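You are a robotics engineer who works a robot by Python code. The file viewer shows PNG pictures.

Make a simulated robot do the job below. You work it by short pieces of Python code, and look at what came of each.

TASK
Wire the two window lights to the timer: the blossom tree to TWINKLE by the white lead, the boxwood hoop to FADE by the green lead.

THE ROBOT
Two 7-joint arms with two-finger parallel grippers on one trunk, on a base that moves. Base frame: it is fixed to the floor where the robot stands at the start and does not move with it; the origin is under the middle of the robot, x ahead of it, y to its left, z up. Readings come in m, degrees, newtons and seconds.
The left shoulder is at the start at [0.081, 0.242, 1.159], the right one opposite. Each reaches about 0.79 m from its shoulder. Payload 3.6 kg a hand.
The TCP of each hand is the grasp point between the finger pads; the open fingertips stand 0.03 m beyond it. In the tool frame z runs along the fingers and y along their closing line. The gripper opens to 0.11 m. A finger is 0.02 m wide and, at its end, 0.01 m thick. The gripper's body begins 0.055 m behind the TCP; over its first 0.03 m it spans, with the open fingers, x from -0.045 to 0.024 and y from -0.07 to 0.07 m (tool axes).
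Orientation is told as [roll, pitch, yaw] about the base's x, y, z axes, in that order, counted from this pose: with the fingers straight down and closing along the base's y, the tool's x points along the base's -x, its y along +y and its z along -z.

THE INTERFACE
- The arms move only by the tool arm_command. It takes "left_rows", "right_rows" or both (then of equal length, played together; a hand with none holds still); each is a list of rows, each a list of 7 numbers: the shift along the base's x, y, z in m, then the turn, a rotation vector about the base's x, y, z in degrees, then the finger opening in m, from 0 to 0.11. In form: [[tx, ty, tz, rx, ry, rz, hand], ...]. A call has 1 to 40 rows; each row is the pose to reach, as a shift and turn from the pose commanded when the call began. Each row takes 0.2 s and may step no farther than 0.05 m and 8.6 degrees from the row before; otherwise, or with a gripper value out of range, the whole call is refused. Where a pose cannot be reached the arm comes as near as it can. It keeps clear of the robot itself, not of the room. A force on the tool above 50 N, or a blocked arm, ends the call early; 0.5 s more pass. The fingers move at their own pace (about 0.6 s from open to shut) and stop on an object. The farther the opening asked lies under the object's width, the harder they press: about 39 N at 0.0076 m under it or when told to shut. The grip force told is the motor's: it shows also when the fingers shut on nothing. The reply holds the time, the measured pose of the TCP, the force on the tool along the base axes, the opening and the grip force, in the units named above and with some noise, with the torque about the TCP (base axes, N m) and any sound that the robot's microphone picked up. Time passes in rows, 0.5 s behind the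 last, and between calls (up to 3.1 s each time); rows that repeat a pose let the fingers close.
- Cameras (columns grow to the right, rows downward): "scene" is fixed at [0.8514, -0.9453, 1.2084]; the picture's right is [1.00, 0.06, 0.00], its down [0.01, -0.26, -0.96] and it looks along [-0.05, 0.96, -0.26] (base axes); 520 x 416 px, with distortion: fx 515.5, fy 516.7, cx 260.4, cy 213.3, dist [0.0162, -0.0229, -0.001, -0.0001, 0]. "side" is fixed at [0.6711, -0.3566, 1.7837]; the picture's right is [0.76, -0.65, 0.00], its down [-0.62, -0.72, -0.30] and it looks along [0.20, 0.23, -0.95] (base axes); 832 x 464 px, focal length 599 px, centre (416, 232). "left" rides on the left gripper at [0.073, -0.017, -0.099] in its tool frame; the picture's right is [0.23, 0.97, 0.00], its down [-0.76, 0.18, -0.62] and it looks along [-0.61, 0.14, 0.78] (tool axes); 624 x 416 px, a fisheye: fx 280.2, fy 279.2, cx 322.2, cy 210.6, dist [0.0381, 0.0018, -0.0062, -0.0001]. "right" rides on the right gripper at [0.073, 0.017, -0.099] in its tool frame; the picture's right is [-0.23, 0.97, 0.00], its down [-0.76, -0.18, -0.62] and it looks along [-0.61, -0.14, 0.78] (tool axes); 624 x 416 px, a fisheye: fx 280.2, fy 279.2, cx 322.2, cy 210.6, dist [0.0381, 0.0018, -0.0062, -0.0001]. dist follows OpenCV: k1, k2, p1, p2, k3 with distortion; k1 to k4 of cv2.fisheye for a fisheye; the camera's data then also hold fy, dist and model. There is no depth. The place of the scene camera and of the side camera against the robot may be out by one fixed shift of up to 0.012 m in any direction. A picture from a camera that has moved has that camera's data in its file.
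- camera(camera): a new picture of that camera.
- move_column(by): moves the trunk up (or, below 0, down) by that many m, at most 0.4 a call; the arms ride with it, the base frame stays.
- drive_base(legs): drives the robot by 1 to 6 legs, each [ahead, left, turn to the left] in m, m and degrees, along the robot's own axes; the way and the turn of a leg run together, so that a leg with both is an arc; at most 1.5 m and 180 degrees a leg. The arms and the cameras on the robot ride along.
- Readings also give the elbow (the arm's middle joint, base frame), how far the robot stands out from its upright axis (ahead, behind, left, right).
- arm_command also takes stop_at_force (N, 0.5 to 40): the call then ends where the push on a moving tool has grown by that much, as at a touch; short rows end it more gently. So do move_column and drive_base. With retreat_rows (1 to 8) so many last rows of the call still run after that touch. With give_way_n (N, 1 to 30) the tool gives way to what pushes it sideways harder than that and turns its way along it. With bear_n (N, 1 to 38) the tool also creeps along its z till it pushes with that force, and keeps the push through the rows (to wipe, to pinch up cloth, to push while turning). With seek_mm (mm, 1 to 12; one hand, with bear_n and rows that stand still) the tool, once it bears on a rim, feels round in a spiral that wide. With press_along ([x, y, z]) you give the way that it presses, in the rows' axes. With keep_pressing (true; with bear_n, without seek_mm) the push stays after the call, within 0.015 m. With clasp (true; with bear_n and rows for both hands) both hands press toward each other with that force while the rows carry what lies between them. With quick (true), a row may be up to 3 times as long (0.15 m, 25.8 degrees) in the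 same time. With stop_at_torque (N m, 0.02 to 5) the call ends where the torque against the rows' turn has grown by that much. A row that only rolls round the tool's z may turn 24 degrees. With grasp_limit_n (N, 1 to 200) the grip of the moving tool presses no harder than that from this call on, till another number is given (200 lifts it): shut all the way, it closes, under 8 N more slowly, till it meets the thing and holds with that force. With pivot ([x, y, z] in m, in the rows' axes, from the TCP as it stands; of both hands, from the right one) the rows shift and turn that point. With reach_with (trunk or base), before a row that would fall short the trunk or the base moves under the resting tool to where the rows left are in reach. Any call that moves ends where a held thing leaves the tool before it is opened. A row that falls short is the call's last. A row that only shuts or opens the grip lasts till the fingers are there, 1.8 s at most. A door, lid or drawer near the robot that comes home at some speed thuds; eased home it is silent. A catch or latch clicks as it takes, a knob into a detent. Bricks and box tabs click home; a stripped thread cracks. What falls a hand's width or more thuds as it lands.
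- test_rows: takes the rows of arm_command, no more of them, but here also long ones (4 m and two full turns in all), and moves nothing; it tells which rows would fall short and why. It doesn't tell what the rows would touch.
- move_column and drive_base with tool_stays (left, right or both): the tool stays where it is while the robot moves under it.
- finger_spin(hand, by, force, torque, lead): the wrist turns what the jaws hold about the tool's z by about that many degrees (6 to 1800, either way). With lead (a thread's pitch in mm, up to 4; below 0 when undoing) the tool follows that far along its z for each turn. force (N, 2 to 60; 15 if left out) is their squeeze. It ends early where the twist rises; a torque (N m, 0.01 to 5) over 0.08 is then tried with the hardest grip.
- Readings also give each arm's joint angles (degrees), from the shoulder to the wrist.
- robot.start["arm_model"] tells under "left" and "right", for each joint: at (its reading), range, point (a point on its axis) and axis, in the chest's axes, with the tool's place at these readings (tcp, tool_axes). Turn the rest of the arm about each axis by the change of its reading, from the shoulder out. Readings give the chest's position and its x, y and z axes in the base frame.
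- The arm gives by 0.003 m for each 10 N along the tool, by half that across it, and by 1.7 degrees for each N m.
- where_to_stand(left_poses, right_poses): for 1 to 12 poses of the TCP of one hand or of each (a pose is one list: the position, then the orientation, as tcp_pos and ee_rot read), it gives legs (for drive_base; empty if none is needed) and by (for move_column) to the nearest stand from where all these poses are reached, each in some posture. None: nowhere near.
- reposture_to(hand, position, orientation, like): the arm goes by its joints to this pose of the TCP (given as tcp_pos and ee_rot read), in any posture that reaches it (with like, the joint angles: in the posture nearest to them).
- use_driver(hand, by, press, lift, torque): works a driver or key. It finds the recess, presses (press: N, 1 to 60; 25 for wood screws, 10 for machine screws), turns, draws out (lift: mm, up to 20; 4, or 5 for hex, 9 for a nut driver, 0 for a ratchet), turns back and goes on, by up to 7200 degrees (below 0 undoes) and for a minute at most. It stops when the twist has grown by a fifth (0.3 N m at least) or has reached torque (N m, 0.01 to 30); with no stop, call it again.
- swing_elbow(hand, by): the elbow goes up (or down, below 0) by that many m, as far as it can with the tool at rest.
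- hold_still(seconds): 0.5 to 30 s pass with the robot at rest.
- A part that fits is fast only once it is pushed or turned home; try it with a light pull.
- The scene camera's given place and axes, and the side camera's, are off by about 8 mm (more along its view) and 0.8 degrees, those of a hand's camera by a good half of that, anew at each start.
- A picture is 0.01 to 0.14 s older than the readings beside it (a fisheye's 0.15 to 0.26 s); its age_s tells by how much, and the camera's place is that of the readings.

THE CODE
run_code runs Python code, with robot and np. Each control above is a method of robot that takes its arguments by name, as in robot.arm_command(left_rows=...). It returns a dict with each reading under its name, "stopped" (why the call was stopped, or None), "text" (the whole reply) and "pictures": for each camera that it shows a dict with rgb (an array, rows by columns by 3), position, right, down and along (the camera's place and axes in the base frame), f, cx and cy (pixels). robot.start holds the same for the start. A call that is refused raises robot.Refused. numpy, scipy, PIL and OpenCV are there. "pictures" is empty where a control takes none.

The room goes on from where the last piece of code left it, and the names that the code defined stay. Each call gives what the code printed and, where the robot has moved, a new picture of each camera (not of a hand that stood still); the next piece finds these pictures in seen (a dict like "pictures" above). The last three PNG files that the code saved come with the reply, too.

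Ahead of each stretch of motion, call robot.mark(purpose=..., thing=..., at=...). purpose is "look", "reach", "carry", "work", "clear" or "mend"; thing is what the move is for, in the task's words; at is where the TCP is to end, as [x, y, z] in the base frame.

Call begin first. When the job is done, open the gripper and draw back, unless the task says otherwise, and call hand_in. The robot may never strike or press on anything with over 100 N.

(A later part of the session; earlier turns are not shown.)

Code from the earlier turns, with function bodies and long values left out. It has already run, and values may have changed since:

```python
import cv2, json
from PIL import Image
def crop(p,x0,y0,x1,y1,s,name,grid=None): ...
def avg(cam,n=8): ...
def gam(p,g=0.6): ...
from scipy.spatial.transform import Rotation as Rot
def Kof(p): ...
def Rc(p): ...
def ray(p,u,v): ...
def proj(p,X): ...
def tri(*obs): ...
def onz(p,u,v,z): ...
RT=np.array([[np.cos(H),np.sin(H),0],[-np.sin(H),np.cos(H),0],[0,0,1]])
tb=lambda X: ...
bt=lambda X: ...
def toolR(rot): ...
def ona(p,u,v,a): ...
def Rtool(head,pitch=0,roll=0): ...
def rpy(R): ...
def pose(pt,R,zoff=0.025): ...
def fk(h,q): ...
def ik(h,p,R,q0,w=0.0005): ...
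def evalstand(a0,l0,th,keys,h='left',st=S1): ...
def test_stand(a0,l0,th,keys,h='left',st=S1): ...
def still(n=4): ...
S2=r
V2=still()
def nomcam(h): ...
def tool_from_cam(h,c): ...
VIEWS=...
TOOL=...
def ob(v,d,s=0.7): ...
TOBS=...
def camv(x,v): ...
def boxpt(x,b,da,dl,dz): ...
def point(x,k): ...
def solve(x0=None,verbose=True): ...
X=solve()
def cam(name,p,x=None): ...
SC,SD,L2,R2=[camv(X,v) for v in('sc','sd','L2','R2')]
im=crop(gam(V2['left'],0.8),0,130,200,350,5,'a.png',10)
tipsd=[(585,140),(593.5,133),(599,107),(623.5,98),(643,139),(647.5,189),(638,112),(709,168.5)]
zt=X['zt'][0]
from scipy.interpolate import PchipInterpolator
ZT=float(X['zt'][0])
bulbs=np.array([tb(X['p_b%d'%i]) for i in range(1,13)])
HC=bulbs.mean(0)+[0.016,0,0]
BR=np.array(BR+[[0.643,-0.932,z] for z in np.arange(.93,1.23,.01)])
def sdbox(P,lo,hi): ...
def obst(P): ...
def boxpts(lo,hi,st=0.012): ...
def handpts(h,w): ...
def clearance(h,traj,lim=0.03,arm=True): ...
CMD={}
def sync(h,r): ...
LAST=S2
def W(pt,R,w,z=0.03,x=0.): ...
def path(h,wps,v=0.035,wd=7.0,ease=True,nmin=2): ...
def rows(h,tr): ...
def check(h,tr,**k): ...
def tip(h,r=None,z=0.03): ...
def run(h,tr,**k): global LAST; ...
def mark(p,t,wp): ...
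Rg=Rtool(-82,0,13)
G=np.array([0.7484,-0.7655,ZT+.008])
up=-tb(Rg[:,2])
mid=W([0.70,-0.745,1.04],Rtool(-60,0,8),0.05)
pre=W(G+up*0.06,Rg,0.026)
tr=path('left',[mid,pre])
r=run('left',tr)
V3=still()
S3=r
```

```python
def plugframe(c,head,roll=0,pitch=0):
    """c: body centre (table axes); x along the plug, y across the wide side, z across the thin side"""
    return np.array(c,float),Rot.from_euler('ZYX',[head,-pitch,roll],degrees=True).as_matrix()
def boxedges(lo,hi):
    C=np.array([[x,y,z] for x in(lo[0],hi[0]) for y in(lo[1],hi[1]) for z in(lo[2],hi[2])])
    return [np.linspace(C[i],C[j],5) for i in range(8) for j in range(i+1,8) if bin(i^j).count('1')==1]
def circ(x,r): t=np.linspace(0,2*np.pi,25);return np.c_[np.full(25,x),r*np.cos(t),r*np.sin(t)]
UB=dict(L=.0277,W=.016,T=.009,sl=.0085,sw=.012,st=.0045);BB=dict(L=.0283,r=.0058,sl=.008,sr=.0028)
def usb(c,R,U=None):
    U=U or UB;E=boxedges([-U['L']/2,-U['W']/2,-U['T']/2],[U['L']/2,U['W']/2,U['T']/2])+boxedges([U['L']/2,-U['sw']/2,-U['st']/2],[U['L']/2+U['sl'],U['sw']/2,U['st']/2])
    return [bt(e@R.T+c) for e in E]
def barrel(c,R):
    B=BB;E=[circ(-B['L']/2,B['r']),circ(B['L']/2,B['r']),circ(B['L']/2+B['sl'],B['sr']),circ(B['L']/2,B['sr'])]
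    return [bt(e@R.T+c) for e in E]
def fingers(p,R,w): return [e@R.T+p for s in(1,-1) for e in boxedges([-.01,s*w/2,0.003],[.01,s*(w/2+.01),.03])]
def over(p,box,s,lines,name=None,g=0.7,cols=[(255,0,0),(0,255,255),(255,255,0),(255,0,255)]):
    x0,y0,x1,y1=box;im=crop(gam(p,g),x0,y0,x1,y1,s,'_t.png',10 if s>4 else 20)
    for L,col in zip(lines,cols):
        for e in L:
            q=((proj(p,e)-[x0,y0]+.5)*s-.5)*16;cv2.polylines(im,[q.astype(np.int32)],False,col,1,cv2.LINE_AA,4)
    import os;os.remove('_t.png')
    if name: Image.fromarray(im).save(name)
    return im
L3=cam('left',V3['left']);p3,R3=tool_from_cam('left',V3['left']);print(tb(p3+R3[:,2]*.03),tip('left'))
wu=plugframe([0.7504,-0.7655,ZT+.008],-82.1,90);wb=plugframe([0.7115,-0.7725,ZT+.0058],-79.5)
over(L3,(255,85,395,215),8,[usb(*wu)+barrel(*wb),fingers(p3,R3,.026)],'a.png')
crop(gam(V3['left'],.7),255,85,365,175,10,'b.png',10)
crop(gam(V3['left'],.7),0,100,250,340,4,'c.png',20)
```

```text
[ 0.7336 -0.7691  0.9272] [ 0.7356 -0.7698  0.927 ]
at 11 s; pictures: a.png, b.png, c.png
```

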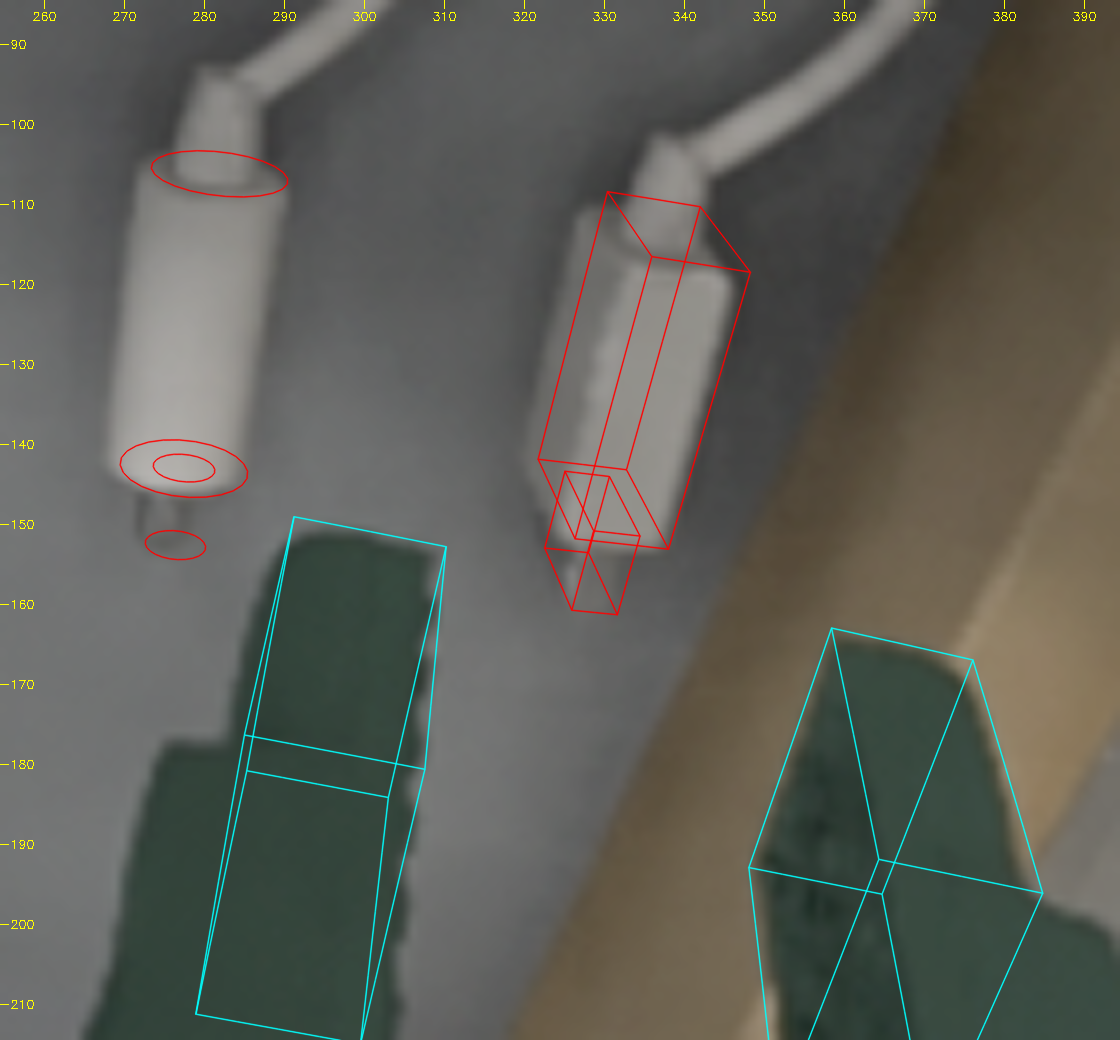

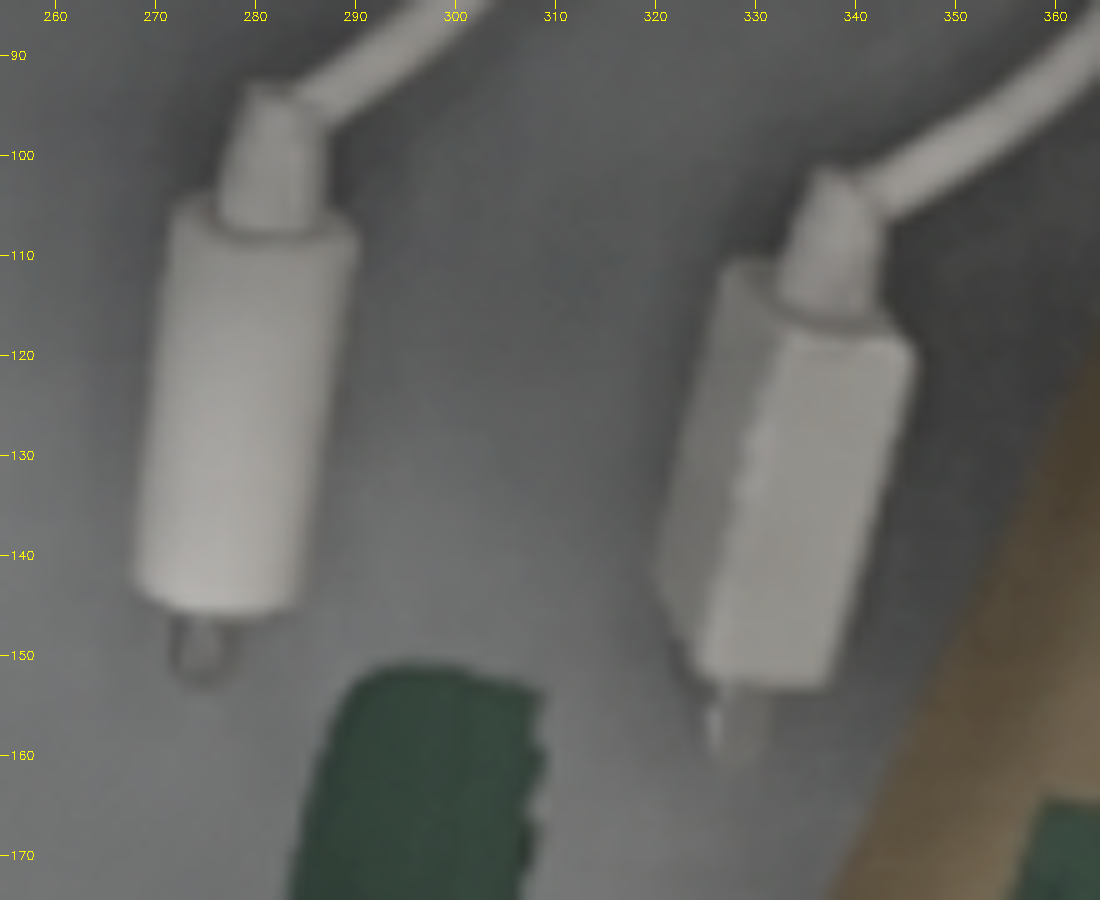

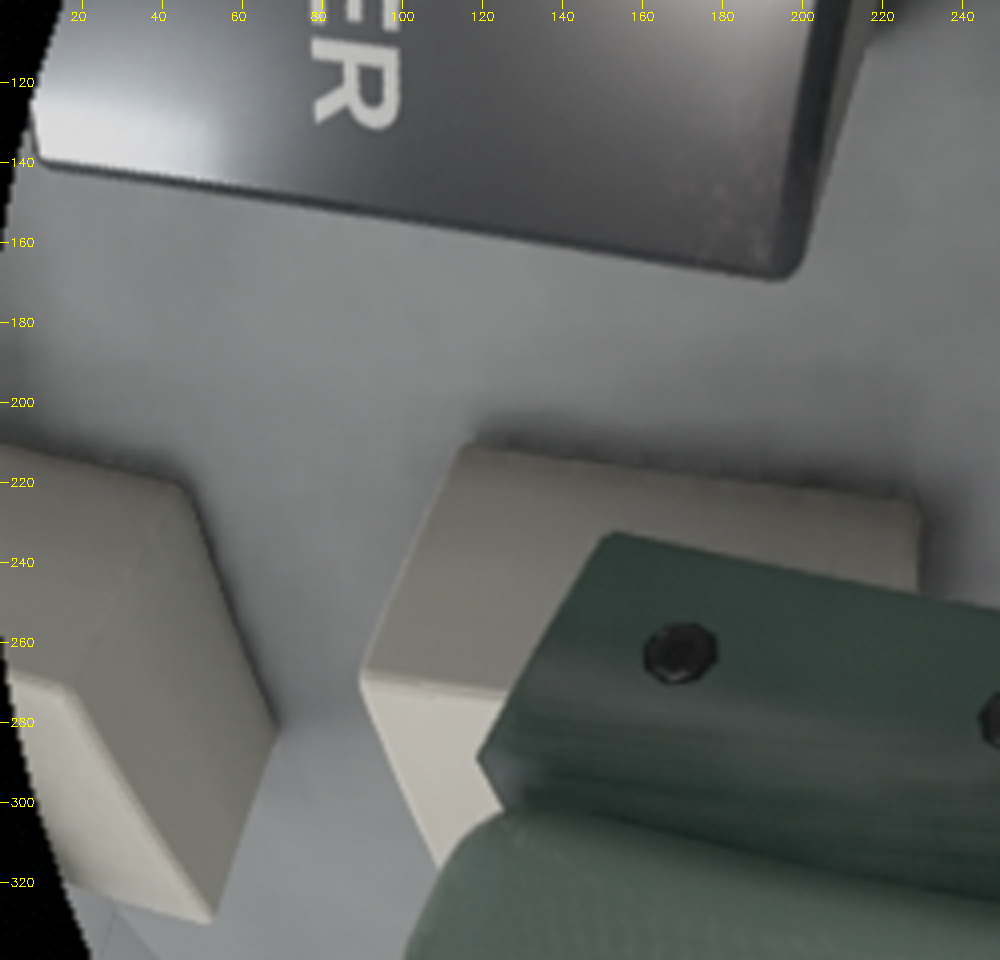

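```python
def addview(k,h,pic,st):
    """the view's pose is the mean of the camera's data and the TCP reading"""
    p,R=tool_from_cam(h,pic);p=(p+np.array(st[h+'_tcp_pos']))/2
    pos,Rn=nomcam(h);q=dict(pic);q['position']=p+R@pos
    VIEWS[k]=(h,q);TOOL[k]=(p,R)
addview('L3','left',V3['left'],S3);addview('L2','left',V2['left'],S2);addview('R2','right',V2['right'],S2)
ob('L3',{'tm_BRt':(198.5,171),'tm_FRt':(7,140)},2.5)
ob('L3',{'tr_FLb':(116,210),'tr_BLb':(230.5,223.5),'tr_FLt':(88.3,269.5),'hp_BLb':(46,220),'hp_BRb':(69,281),'hp_BRt':(52.5,331),'hp_BLt':(16,272)},1.2)
ob('L3',{'wb_rear':(282,93),'wu_rear':(338,102),'wb_tip':(274.7,151.5)})
for x,uv in zip([(.01,-.013,.03),(.01,.013,.03),(-.01,.013,.03)],[(309,153.3),(358.7,164),(348.8,193)]): TOBS.append(('L3','L3',x,*uv,0.8))
X=solve(X);ZT=float(X['zt'][0]);L3=camv(X,'L3')
for n,uv,z in [('wu top rear',(339.7,118),.016),('wu top front',(330.6,153.3),.016)]: print(n,tb(onz(L3,*uv,ZT+z)))
print(tb(TOOL['L3'][0]+X['v_L3'][:3]+TOOL['L3'][1][:,2]*.03),tb(CMD['left'][0]+CMD['left'][1][:,2]*.03))
```

```text
res sd tr_FRb [-2.4  0.5]
  res L2 tr_BRt [-1.5  1.2]
  res L3 tm_BRt [-2.1 -2. ]
  res L3 hp_BRb [0.5 2. ]
c_scene [ 0.004   0.0067  0.0167 -1.0312 -0.1632 -0.3858] +- [0.0016 0.0015 0.002  0.129  0.129  0.1612]
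c_side [ 0.0079  0.0015  0.0083  0.4141 -0.6216  0.1855] +- [0.0028 0.0028 0.0018 0.1789 0.1859 0.1428]
c_left [-0.0026 -0.0019 -0.0031  0.0442 -0.6011 -0.104 ] +- [0.0005 0.0005 0.0006 0.1739 0.1749 0.1378]
c_right [-0.0043  0.0022  0.0041  0.4451 -0.2598 -0.2855] +- [0.0005 0.0005 0.0006 0.1819 0.1624 0.1296]
zt [0.8596] +- [0.0012]
tm [ 0.5604 -0.6706 -0.4483  0.2066  0.1068  0.0775] +- [0.0008 0.0008 0.224  0.0009 0.0008 0.0009]
hp [ 0.3943 -0.9624 -0.9164  0.1079  0.1078  0.0669] +- [0.0009 0.0009 0.2981 0.0007 0.0008 0.0008]
tr [ 0.5891 -0.9347  1.8657  0.1071  0.1082  0.0672] +- [0.0008 0.0009 0.363  0.0009 0.001  0.0008]
s_st [0.0691 0.0372] +- [0.0022 0.0016]
s_tw [0.0027 0.0363] +- [0.0016 0.0014]
s_fa [-0.064  0.037] +- [0.0014 0.0013]
s_hp [0.0009 0.0383] +- [0.0007 0.0011]
s_tr [0.0004 0.038 ] +- [0.0009 0.0011]
p_bat [ 0.777  -0.6044  0.9004] +- [0.0012 0.0019 0.0022]
p_gu_rear [ 0.4151 -0.7718  0.8673] +- [0.001  0.0012 0.0016]
p_gb_rear [ 0.3757 -0.7735  0.8644] +- [0.001  0.0012 0.0016]
p_wu_rear [ 0.7456 -0.7442  0.8697] +- [0.0015 0.0009 0.0031]
p_wb_tip [ 0.715  -0.794   0.8657] +- [0.0012 0.0008 0.0021]
p_gb_tip [ 0.377  -0.8179  0.8653] +- [0.001  0.0011 0.0016]
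p_sail1 [ 0.4641 -0.7249  0.8631] +- [0.001  0.0013 0.0017]
p_wb_rear [ 0.7069 -0.7493  0.8686] +- [0.0014 0.0007 0.0038]
wu top rear [ 0.7485 -0.7531  0.8756]
wu top front [ 0.7529 -0.7809  0.8756]
[ 0.7346 -0.7693  0.9273] [ 0.735  -0.7674  0.9275]
at 11 s; pictures: none, as the robot has not moved
```

```python
ZT=0.860
Rg=Rtool(-81.5,0,13);G=np.array([0.7492,-0.7652,ZT+.0085]);up=-tb(Rg[:,2])
tr=path('left',[W(G+up*.03,Rg,.021),W(G,Rg,.021)],v=0.02)
tr+=[W(G,Rg,.021),W(G,Rg,0.0)]
mark('reach','white lead, flat plug',tr[-1])
r=run('left',tr,grasp_limit_n=20)
V4=still();S4=r
crop(gam(V4['left'],.7),250,110,410,260,7,'a.png',10)
```

```text
t 13.6 stopped None | tips [ 0.7482 -0.7666  0.8699] err mm [-1.  -1.2  1.4] deg [-0.3  0.1 -0. ] | F [-0.4  0.1  0.4] M [-0.02  0.02  0.  ] | w 0.0103 18.7 | elbow [ 0.51 -0.57  1.17] [74.5, 11.2, -88.9, 40.7, 89.6, -79.6, -2.4]
   > left joints allow a turn about the tool's z of: [170.0, -170.0]
at 14 s; pictures: scene, left, side, a.png
```

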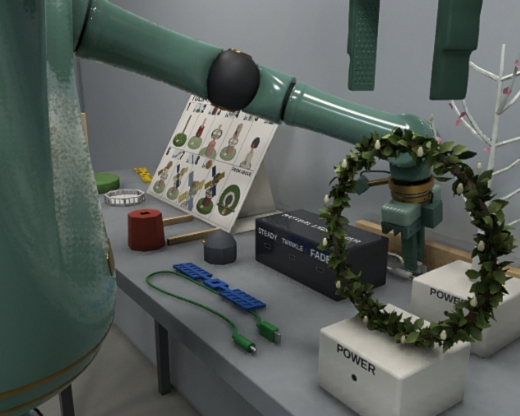

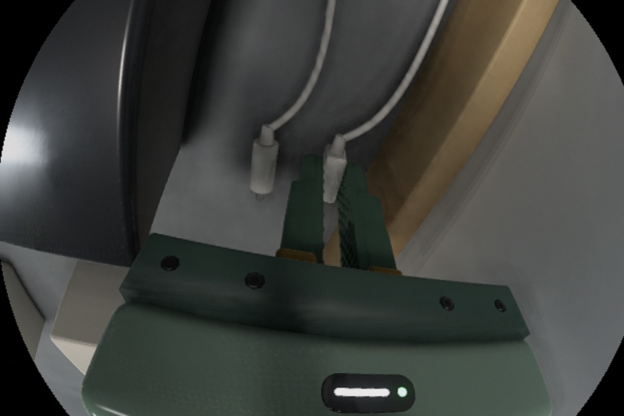

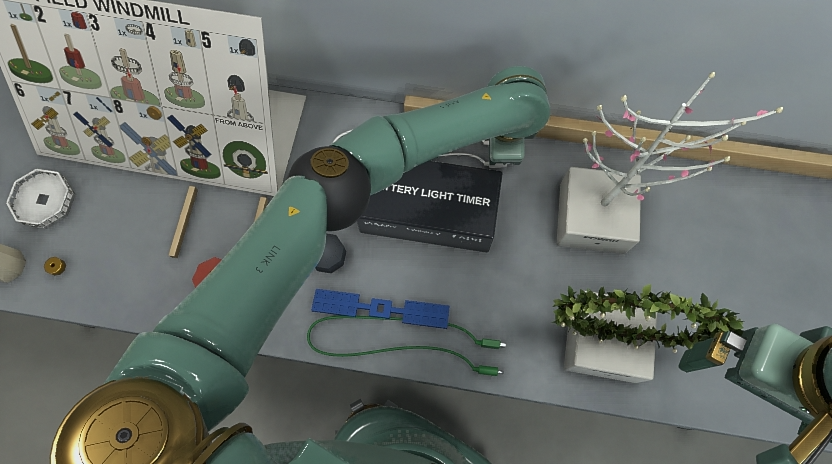

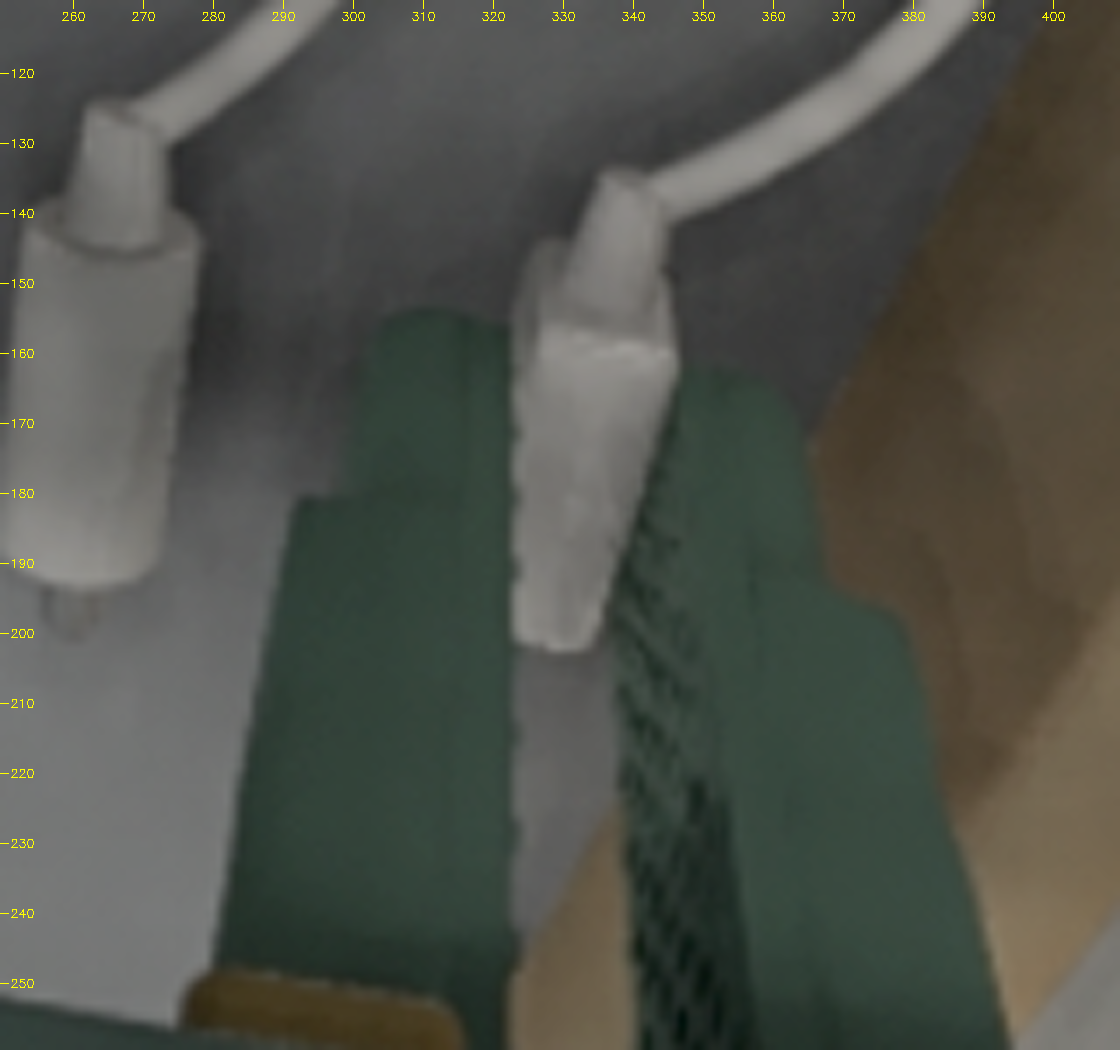

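```python
def handview(h,V,st):
    """corrected camera and tool pose of one picture"""
    p,R=tool_from_cam(h,V[h]);p=(p+np.array(st[h+'_tcp_pos']))/2
    pos,Rn=nomcam(h);q=dict(V[h]);q['position']=p+R@pos
    return cam(h,q),p,R
def inhand(p,R,c,roll=0,pitch=0,yaw=0):
    """plug frame (table axes) from its centre in the tool frame; plug points along tool -x"""
    Rp=RT@R@np.diag([-1,1,-1.])@Rot.from_euler('ZYX',[yaw,-pitch,roll],degrees=True).as_matrix()
    return tb(p+R@np.array(c)),Rp
L4,p4,R4=handview('left',V4,S4)
UB['T']=.010
i1=over(L4,(295,125,375,225),7,[usb(*inhand(p4,R4,[0,0,.0315],90)),fingers(p4,R4,.0103)])
i2=over(L4,(295,125,375,225),7,[usb(*inhand(p4,R4,[0,0,.0315],77))])
Image.fromarray(np.hstack([i1,i2])).save('a.png')
wb=plugframe([0.7115,-0.7730,ZT+.0062],-79.5);BB['r']=.0062
over(L4,(235,115,305,215),8,[barrel(*wb)],'b.png')
crop(gam(V4['scene'],.8),370,225,450,295,10,'c.png',10)
```

```text
at 14 s; pictures: a.png, b.png, c.png
```

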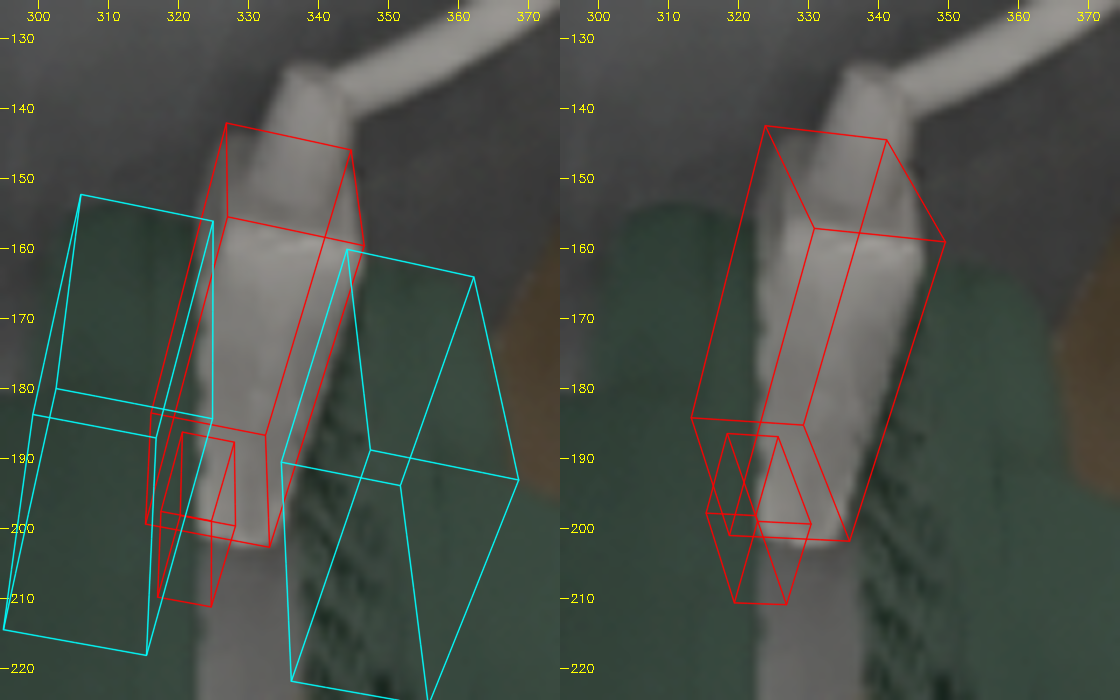

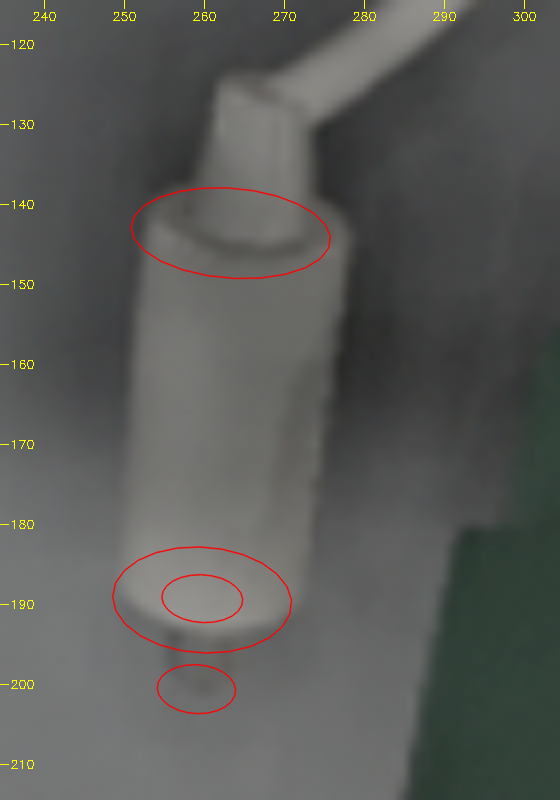

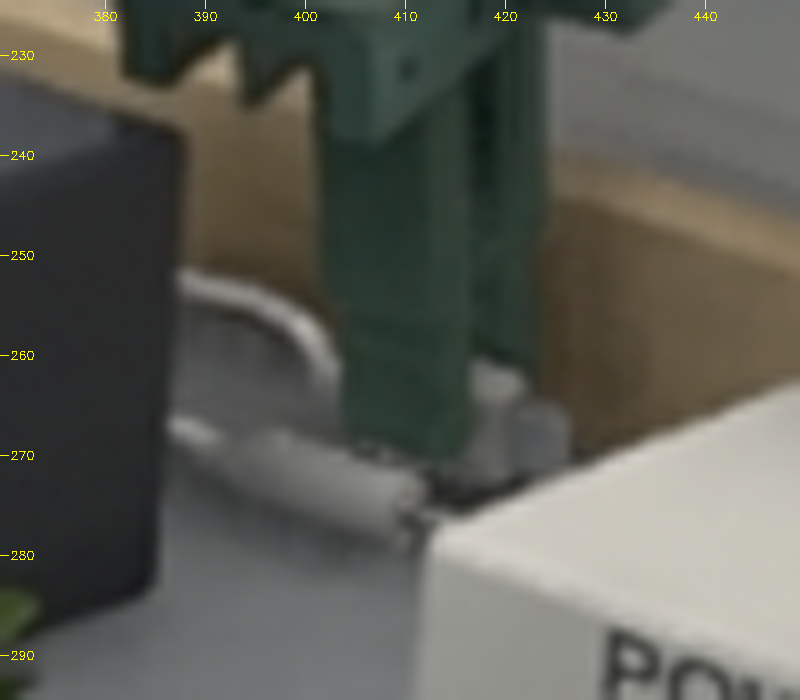

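```python
w4=W([0.50,-0.745,0.935],Rtool(3,0,-18),0)
tr=path('left',[W(G+up*.05,Rg,0),W([0.70,-0.755,0.975],Rtool(-70,0,5),0),W([0.60,-0.745,0.99],Rtool(-30,0,0),0),w4],v=0.03)
check('left',tr)
Rf=Rtool(5,0,-46)
clearance('left',[W([0.503,-0.745,0.872],Rf,0.0103)])
```

```text
17 rows; every row is in reach
model joints [ 78.  45. -97. 119.  86. -73. 123.] elbow [ 0.51 -0.39  1.21]
clearance {('finger', 'table'): (0.0223, 0), ('finger', 'batten'): (0.0172, 0), ('body', 'wall'): (0.0155, 0), ('body', 'timer'): (0.0175, 0), ('wrist', 'tree'): (0.0258, 2), ('finger', 'timer'): (0.0286, 13)}
model joints [ 25.  50. -55. 113.  69. -45.  84.] elbow [ 0.39 -0.32  1.08]
clearance {('finger', 'table'): (0.0011, 0), ('finger', 'sail'): (0.0211, 0), ('body', 'timer'): (0.0181, 0), ('body', 'sail'): (0.0208, 0)}
at 14 s; pictures: scene, side
```

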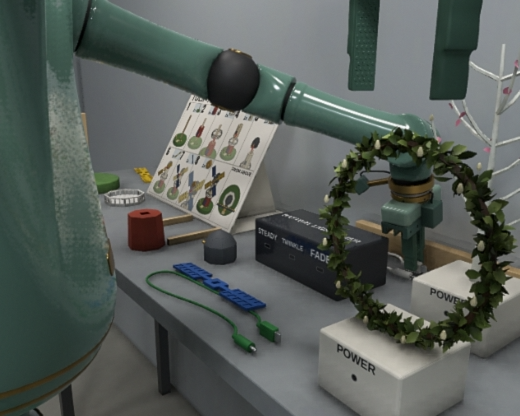

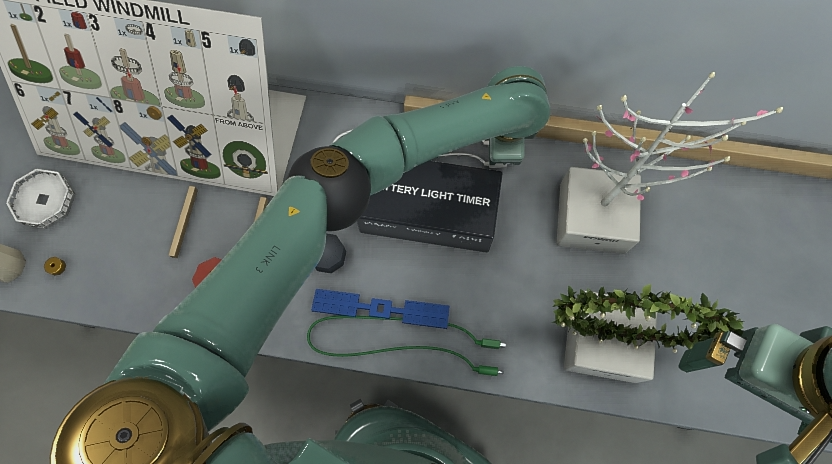

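```python
w4=W([0.495,-0.745,0.935],Rtool(3,0,-10),0)
tr=path('left',[W(G+up*.05,Rg,0),W([0.70,-0.755,0.975],Rtool(-70,0,5),0),W([0.60,-0.745,0.99],Rtool(-30,0,0),0),w4],v=0.03)
mark('carry','white lead, flat plug',w4)
r=run('left',tr)
V5=still();S5=r
crop(gam(V5['left'],.55),220,90,560,290,4,'a.png',10)
crop(gam(V5['scene'],.8),180,150,440,330,4,'b.png',20)
```

```text
t 17.2 stopped None | tips [ 0.4925 -0.7446  0.9358] err mm [-2.4  0.4  0.8] deg [-0.   0.1 -0.3] | F [ 0.5 -1.3 -0.1] M [-0.03  0.01 -0.03] | w 0.0103 18.4 | elbow [ 0.53 -0.43  1.22] [84.5, 38.7, -102.8, 117.5, 93.9, -79.7, 129.2]
   > left joints allow a turn about the tool's z of: [300.0, -40.0]
at 17 s; pictures: scene, left, side, a.png, b.png
```

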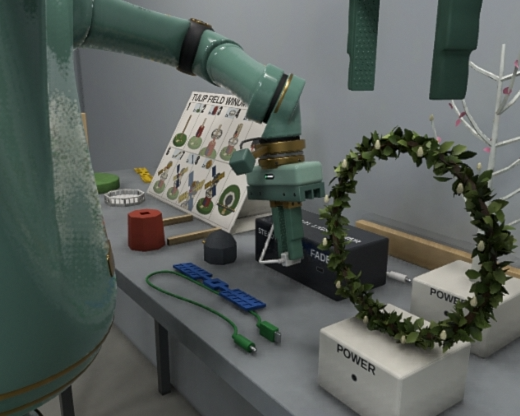

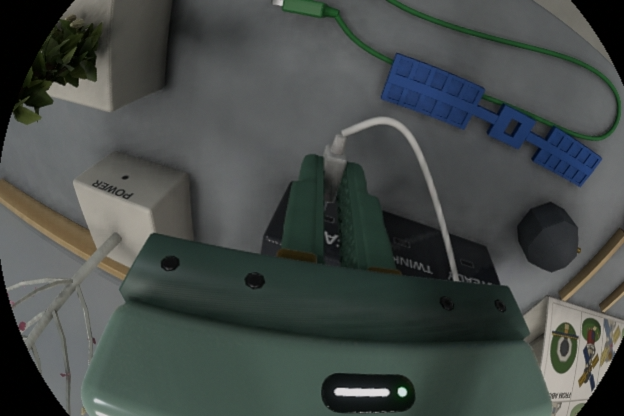

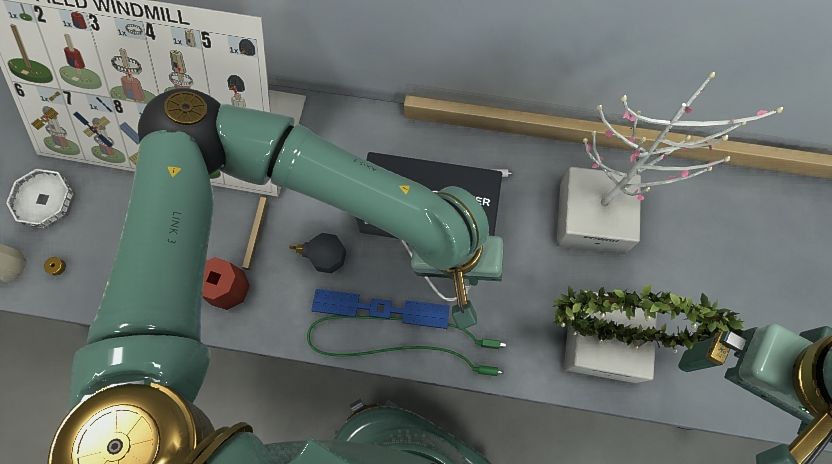

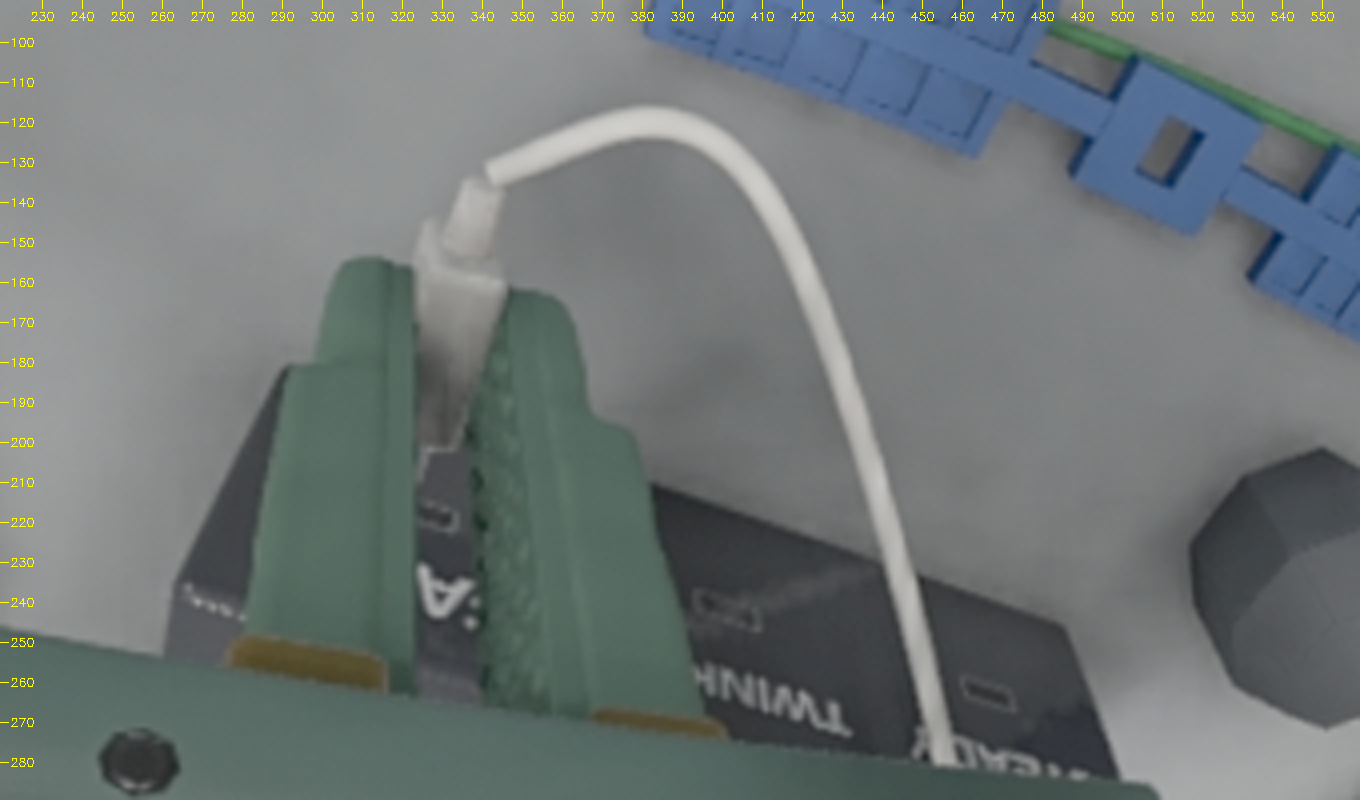

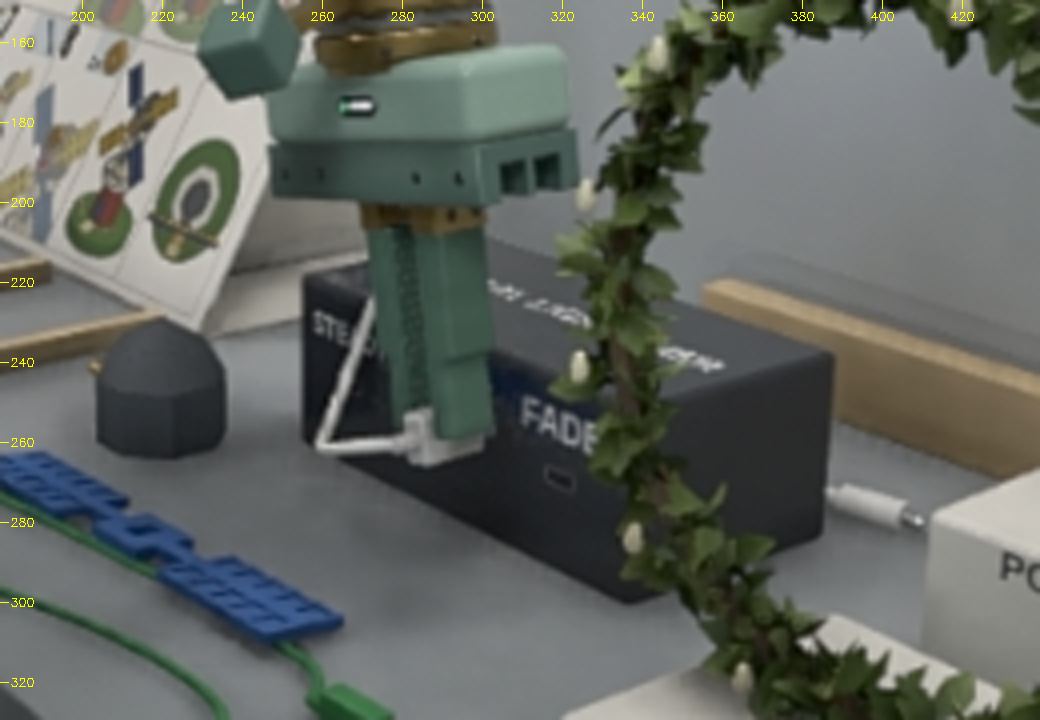

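```python
crop(gam(V5['left'],.5),375,205,505,290,9,'a.png',10)
crop(gam(V5['left'],.8),60,80,210,260,6,'b.png',10)
crop(gam(V5['left'],.7),260,0,500,135,5,'c.png',10)
```

```text
at 17 s; pictures: a.png, b.png, c.png
```

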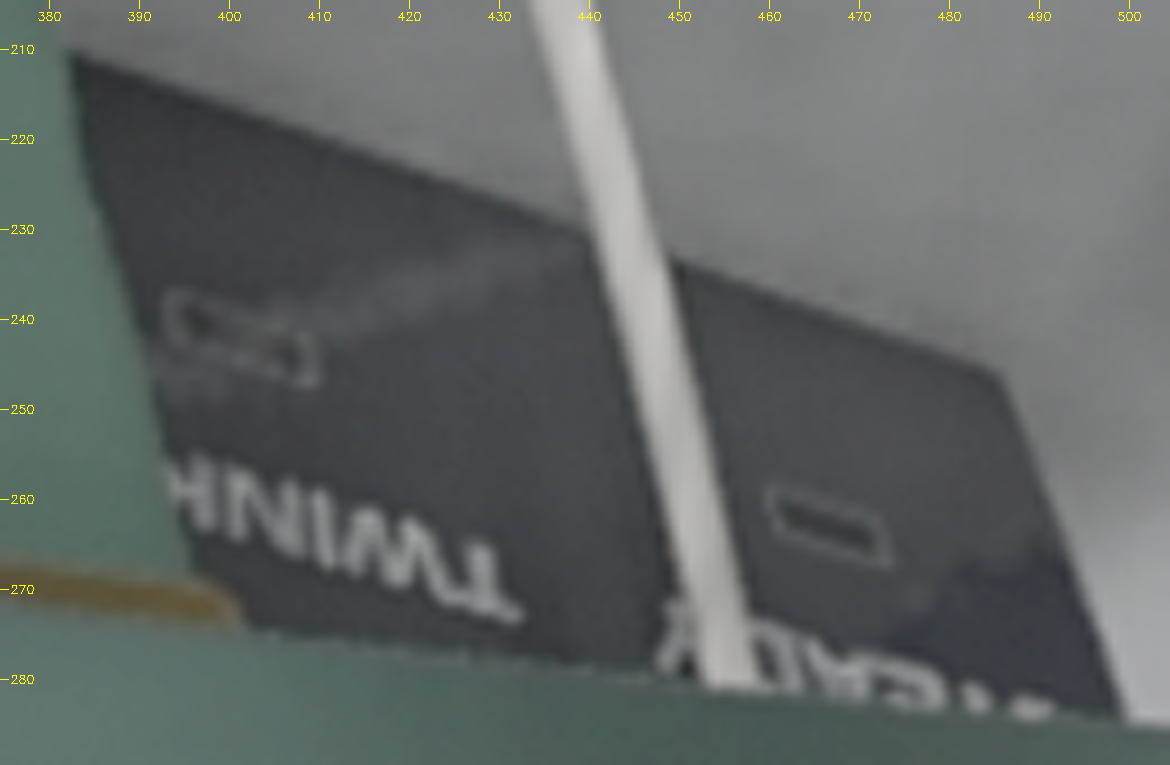

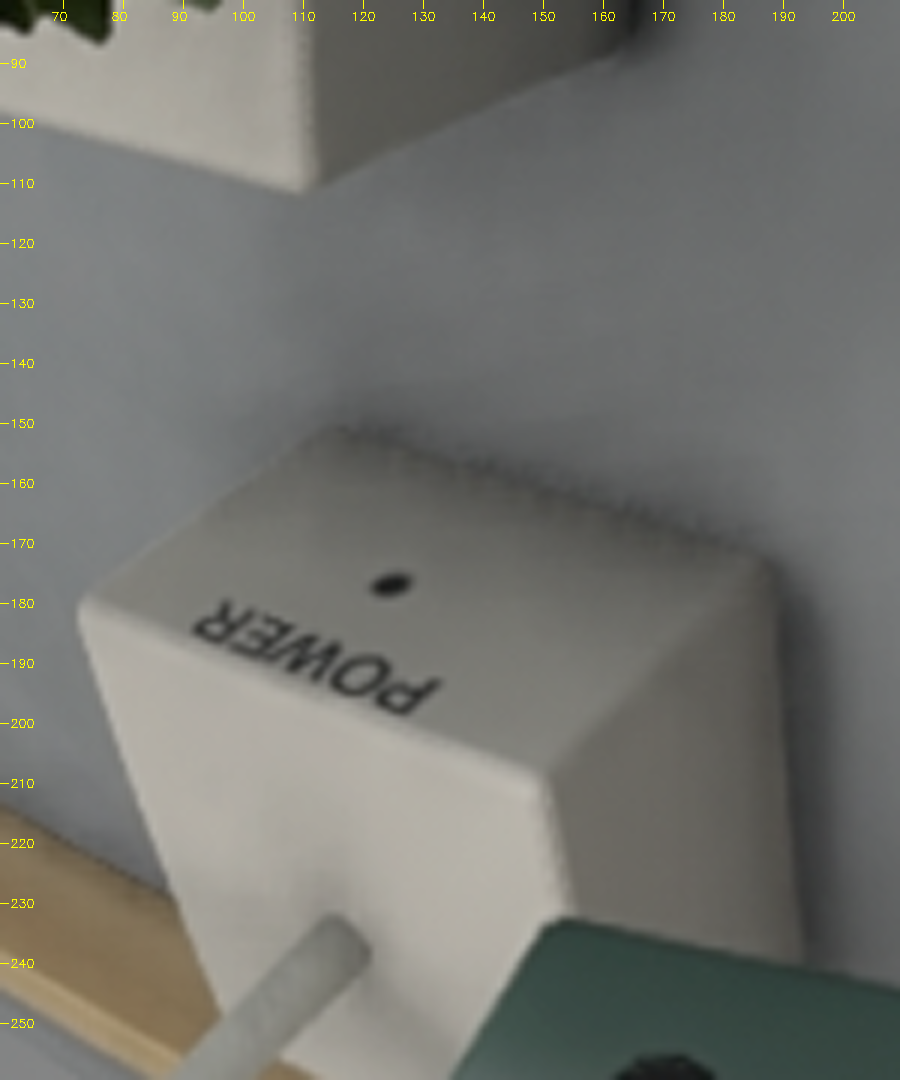

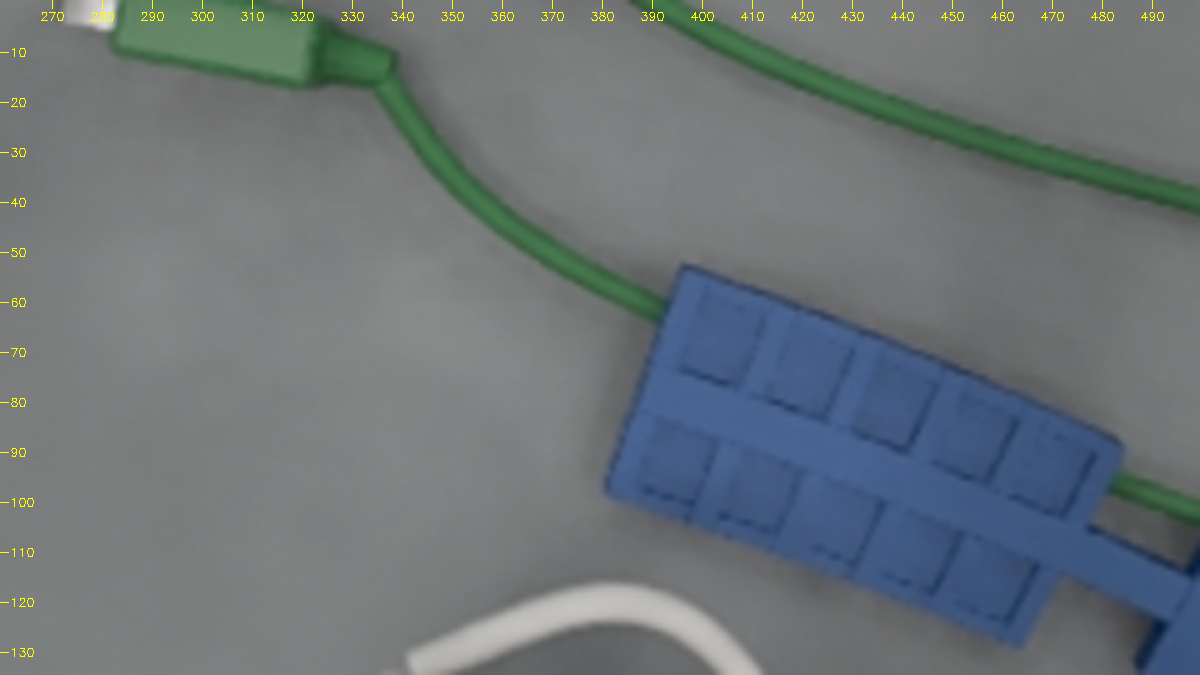

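```python
addview('L5','left',V5['left'],S5)
ob('L5',{'s_tw':(401.3,242),'s_st':(466.5,263),'s_tr':(124.6,176.9)},0.4)
ob('L5',{'tm_FLb':(486,245.5),'tm_FRb':(291,180.3),'tr_FRb':(114.5,150),'tr_FLb':(188,172.5),'tr_FRt':(71.5,180),'tr_FLt':(149,210.5),'hp_BLt':(111,112),'hp_BLb':(164,88)},1.2)
ob('L5',{'gu_rear':(338.3,13),'sail1':(380.3,98.5)},1)
TOBS+=[('sc','L5',(0.01,-0.0152,.03),290.5,259,2.0)]
X=solve(X)
for k in['s_tw','s_fa','s_tr','s_hp']: print(k,tb(point(X,k)))
L5=camv(X,'L5')
for uv in[(393,236.3),(409,241),(409.7,247.6),(393.3,242.7)]: print(ona(L5,*uv,X['tm'][0]))
```

```text
res sd tr_FRb [-2.5  0.6]
  res L2 tm_FLt [-0.1 -1.9]
  res L2 tr_BRt [-1.8  1.4]
  res L3 tm_BRt [-1.8 -2.5]
  res L3 tr_FLb [-1.5 -0.6]
  res L3 hp_BRb [0.8 2.2]
  res L5 tm_FLb [-0.9  2.1]
  res sc L5(0.01, -0.0152, 0.03) [ 2.5 -2. ]
c_scene [ 0.0038  0.0061  0.0142 -1.1931 -0.2009 -0.4546] +- [0.0016 0.0015 0.0019 0.1234 0.125  0.1518]
c_side [ 0.0071  0.0021  0.0076  0.3784 -0.5671  0.0923] +- [0.0028 0.0027 0.0017 0.1709 0.1824 0.1381]
c_left [-0.0031 -0.0021 -0.003  -0.0408 -0.4611  0.0351] +- [0.0005 0.0005 0.0006 0.1703 0.1608 0.1278]
c_right [-0.0041  0.0022  0.004   0.4432 -0.3359 -0.4241] +- [0.0005 0.0005 0.0006 0.1735 0.1598 0.1284]
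zt [0.8581] +- [0.001]
tm [ 0.5591 -0.671  -0.2831  0.207   0.1077  0.0775] +- [0.0008 0.0008 0.2191 0.0009 0.0007 0.0009]
hp [ 0.3936 -0.9633 -0.79    0.1082  0.1084  0.0671] +- [0.0008 0.0008 0.2922 0.0007 0.0007 0.0007]
tr [ 0.5887 -0.9354  1.8228  0.1076  0.1085  0.0675] +- [0.0008 0.0008 0.3291 0.0008 0.001  0.0007]
s_st [0.0697 0.0343] +- [0.001  0.0012]
s_tw [0.0024 0.0348] +- [0.0007 0.001 ]
s_fa [-0.0644  0.0371] +- [0.0013 0.0013]
s_hp [0.0008 0.0386] +- [0.0007 0.0011]
s_tr [-0.0005  0.0384] +- [0.0007 0.0007]
p_bat [ 0.7773 -0.604   0.898 ] +- [0.0012 0.0018 0.0021]
p_gu_rear [ 0.4136 -0.7725  0.866 ] +- [0.0008 0.0009 0.0014]
p_gb_rear [ 0.3745 -0.7742  0.8628] +- [0.0009 0.0011 0.0016]
p_wu_rear [ 0.7464 -0.7446  0.8672] +- [0.0015 0.0009 0.0029]
p_wb_tip [ 0.7152 -0.7946  0.8638] +- [0.0011 0.0008 0.002 ]
p_gb_tip [ 0.376  -0.8187  0.8639] +- [0.0009 0.0011 0.0015]
p_sail1 [ 0.4629 -0.7257  0.8616] +- [0.0008 0.001  0.0016]
p_wb_rear [ 0.7073 -0.7498  0.8661] +- [0.0014 0.0007 0.0037]
s_tw [ 0.5591 -0.6686  0.893 ]
s_fa [ 0.5587 -0.7354  0.8952]
s_tr [ 0.5887 -0.9359  0.8966]
s_hp [ 0.3936 -0.9625  0.8968]
[ 0.5591 -0.6762  0.8889]
[ 0.5591 -0.661   0.8882]
[ 0.5591 -0.6609  0.8964]
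[ 0.5591 -0.6761  0.8969]
at 17 s; pictures: none, as the robot has not moved
```

```python
Rf=Rtool(5,0,-46);F0=np.array([0.505,-0.752,0.8705])
tr=path('left',[W([0.502,-0.75,0.895],Rtool(5,0,-38),0),W(F0+[0,0,.005],Rf,0)],v=0.02)
check('left',tr)
mark('carry','white lead, flat plug (lay it flat to regrip)',W(F0,Rf,0))
r=run('left',tr)
tr=[W(F0+[0,0,.005-.001*i],Rf,0) for i in range(1,10)]
r=run('left',tr,stop_at_force=2.0)
V6=still();S6=r
crop(gam(V6['left'],.7),240,80,440,260,5,'a.png',10)
crop(gam(V6['scene'],.8),220,240,340,340,8,'b.png',10)
```

```text
7 rows; every row is in reach
model joints [ 58.  55. -95. 114.  53. -26. 106.] elbow [ 0.46 -0.33  1.15]
clearance {('body', 'timer'): (0.0147, 6), ('finger', 'table'): (0.0083, 6), ('finger', 'sail'): (0.0262, 6), ('body', 'sail'): (0.0243, 6)}
t 19.1 stopped None | tips [ 0.5026 -0.7511  0.8756] err mm [-2.3  0.8  0.3] deg [ 0.3  0.  -0.2] | F [-0.5 -0.1 -0.5] M [ 0.04 -0.   -0.03] | w 0.0103 18.4 | elbow [ 0.46 -0.33  1.15] [56.9, 54.6, -94.5, 114.0, 54.0, -26.6, 105.3]
   > left joints allow a turn about the tool's z of: [360.0, -80.0]
t 20.8 stopped stopped in row 6 (left hand): the force on the tool changed by as much as was asked; the commanded pose now lies on the row's line, as far along as the tool got | tips [ 0.5048 -0.7525  0.8714] err mm [-0.1 -0.6  5.1] deg [ 0.3  0.  -0.2] | F [-0.5 -1.1  2.1] M [0.   0.04 0.  ] | w 0.0103 18.6 | elbow [ 0.46 -0.33  1.15] [56.6, 54.1, -94.5, 113.0, 53.9, -26.1, 104.9]
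   > left joints allow a turn about the tool's z of: [360.0, -80.0]
   > stopped in row 6 (left hand): the force on the tool changed by as much as was asked; the commanded pose now lies on the row's line, as far along as the tool got
at 21 s; pictures: scene, left, side, a.png, b.png
```

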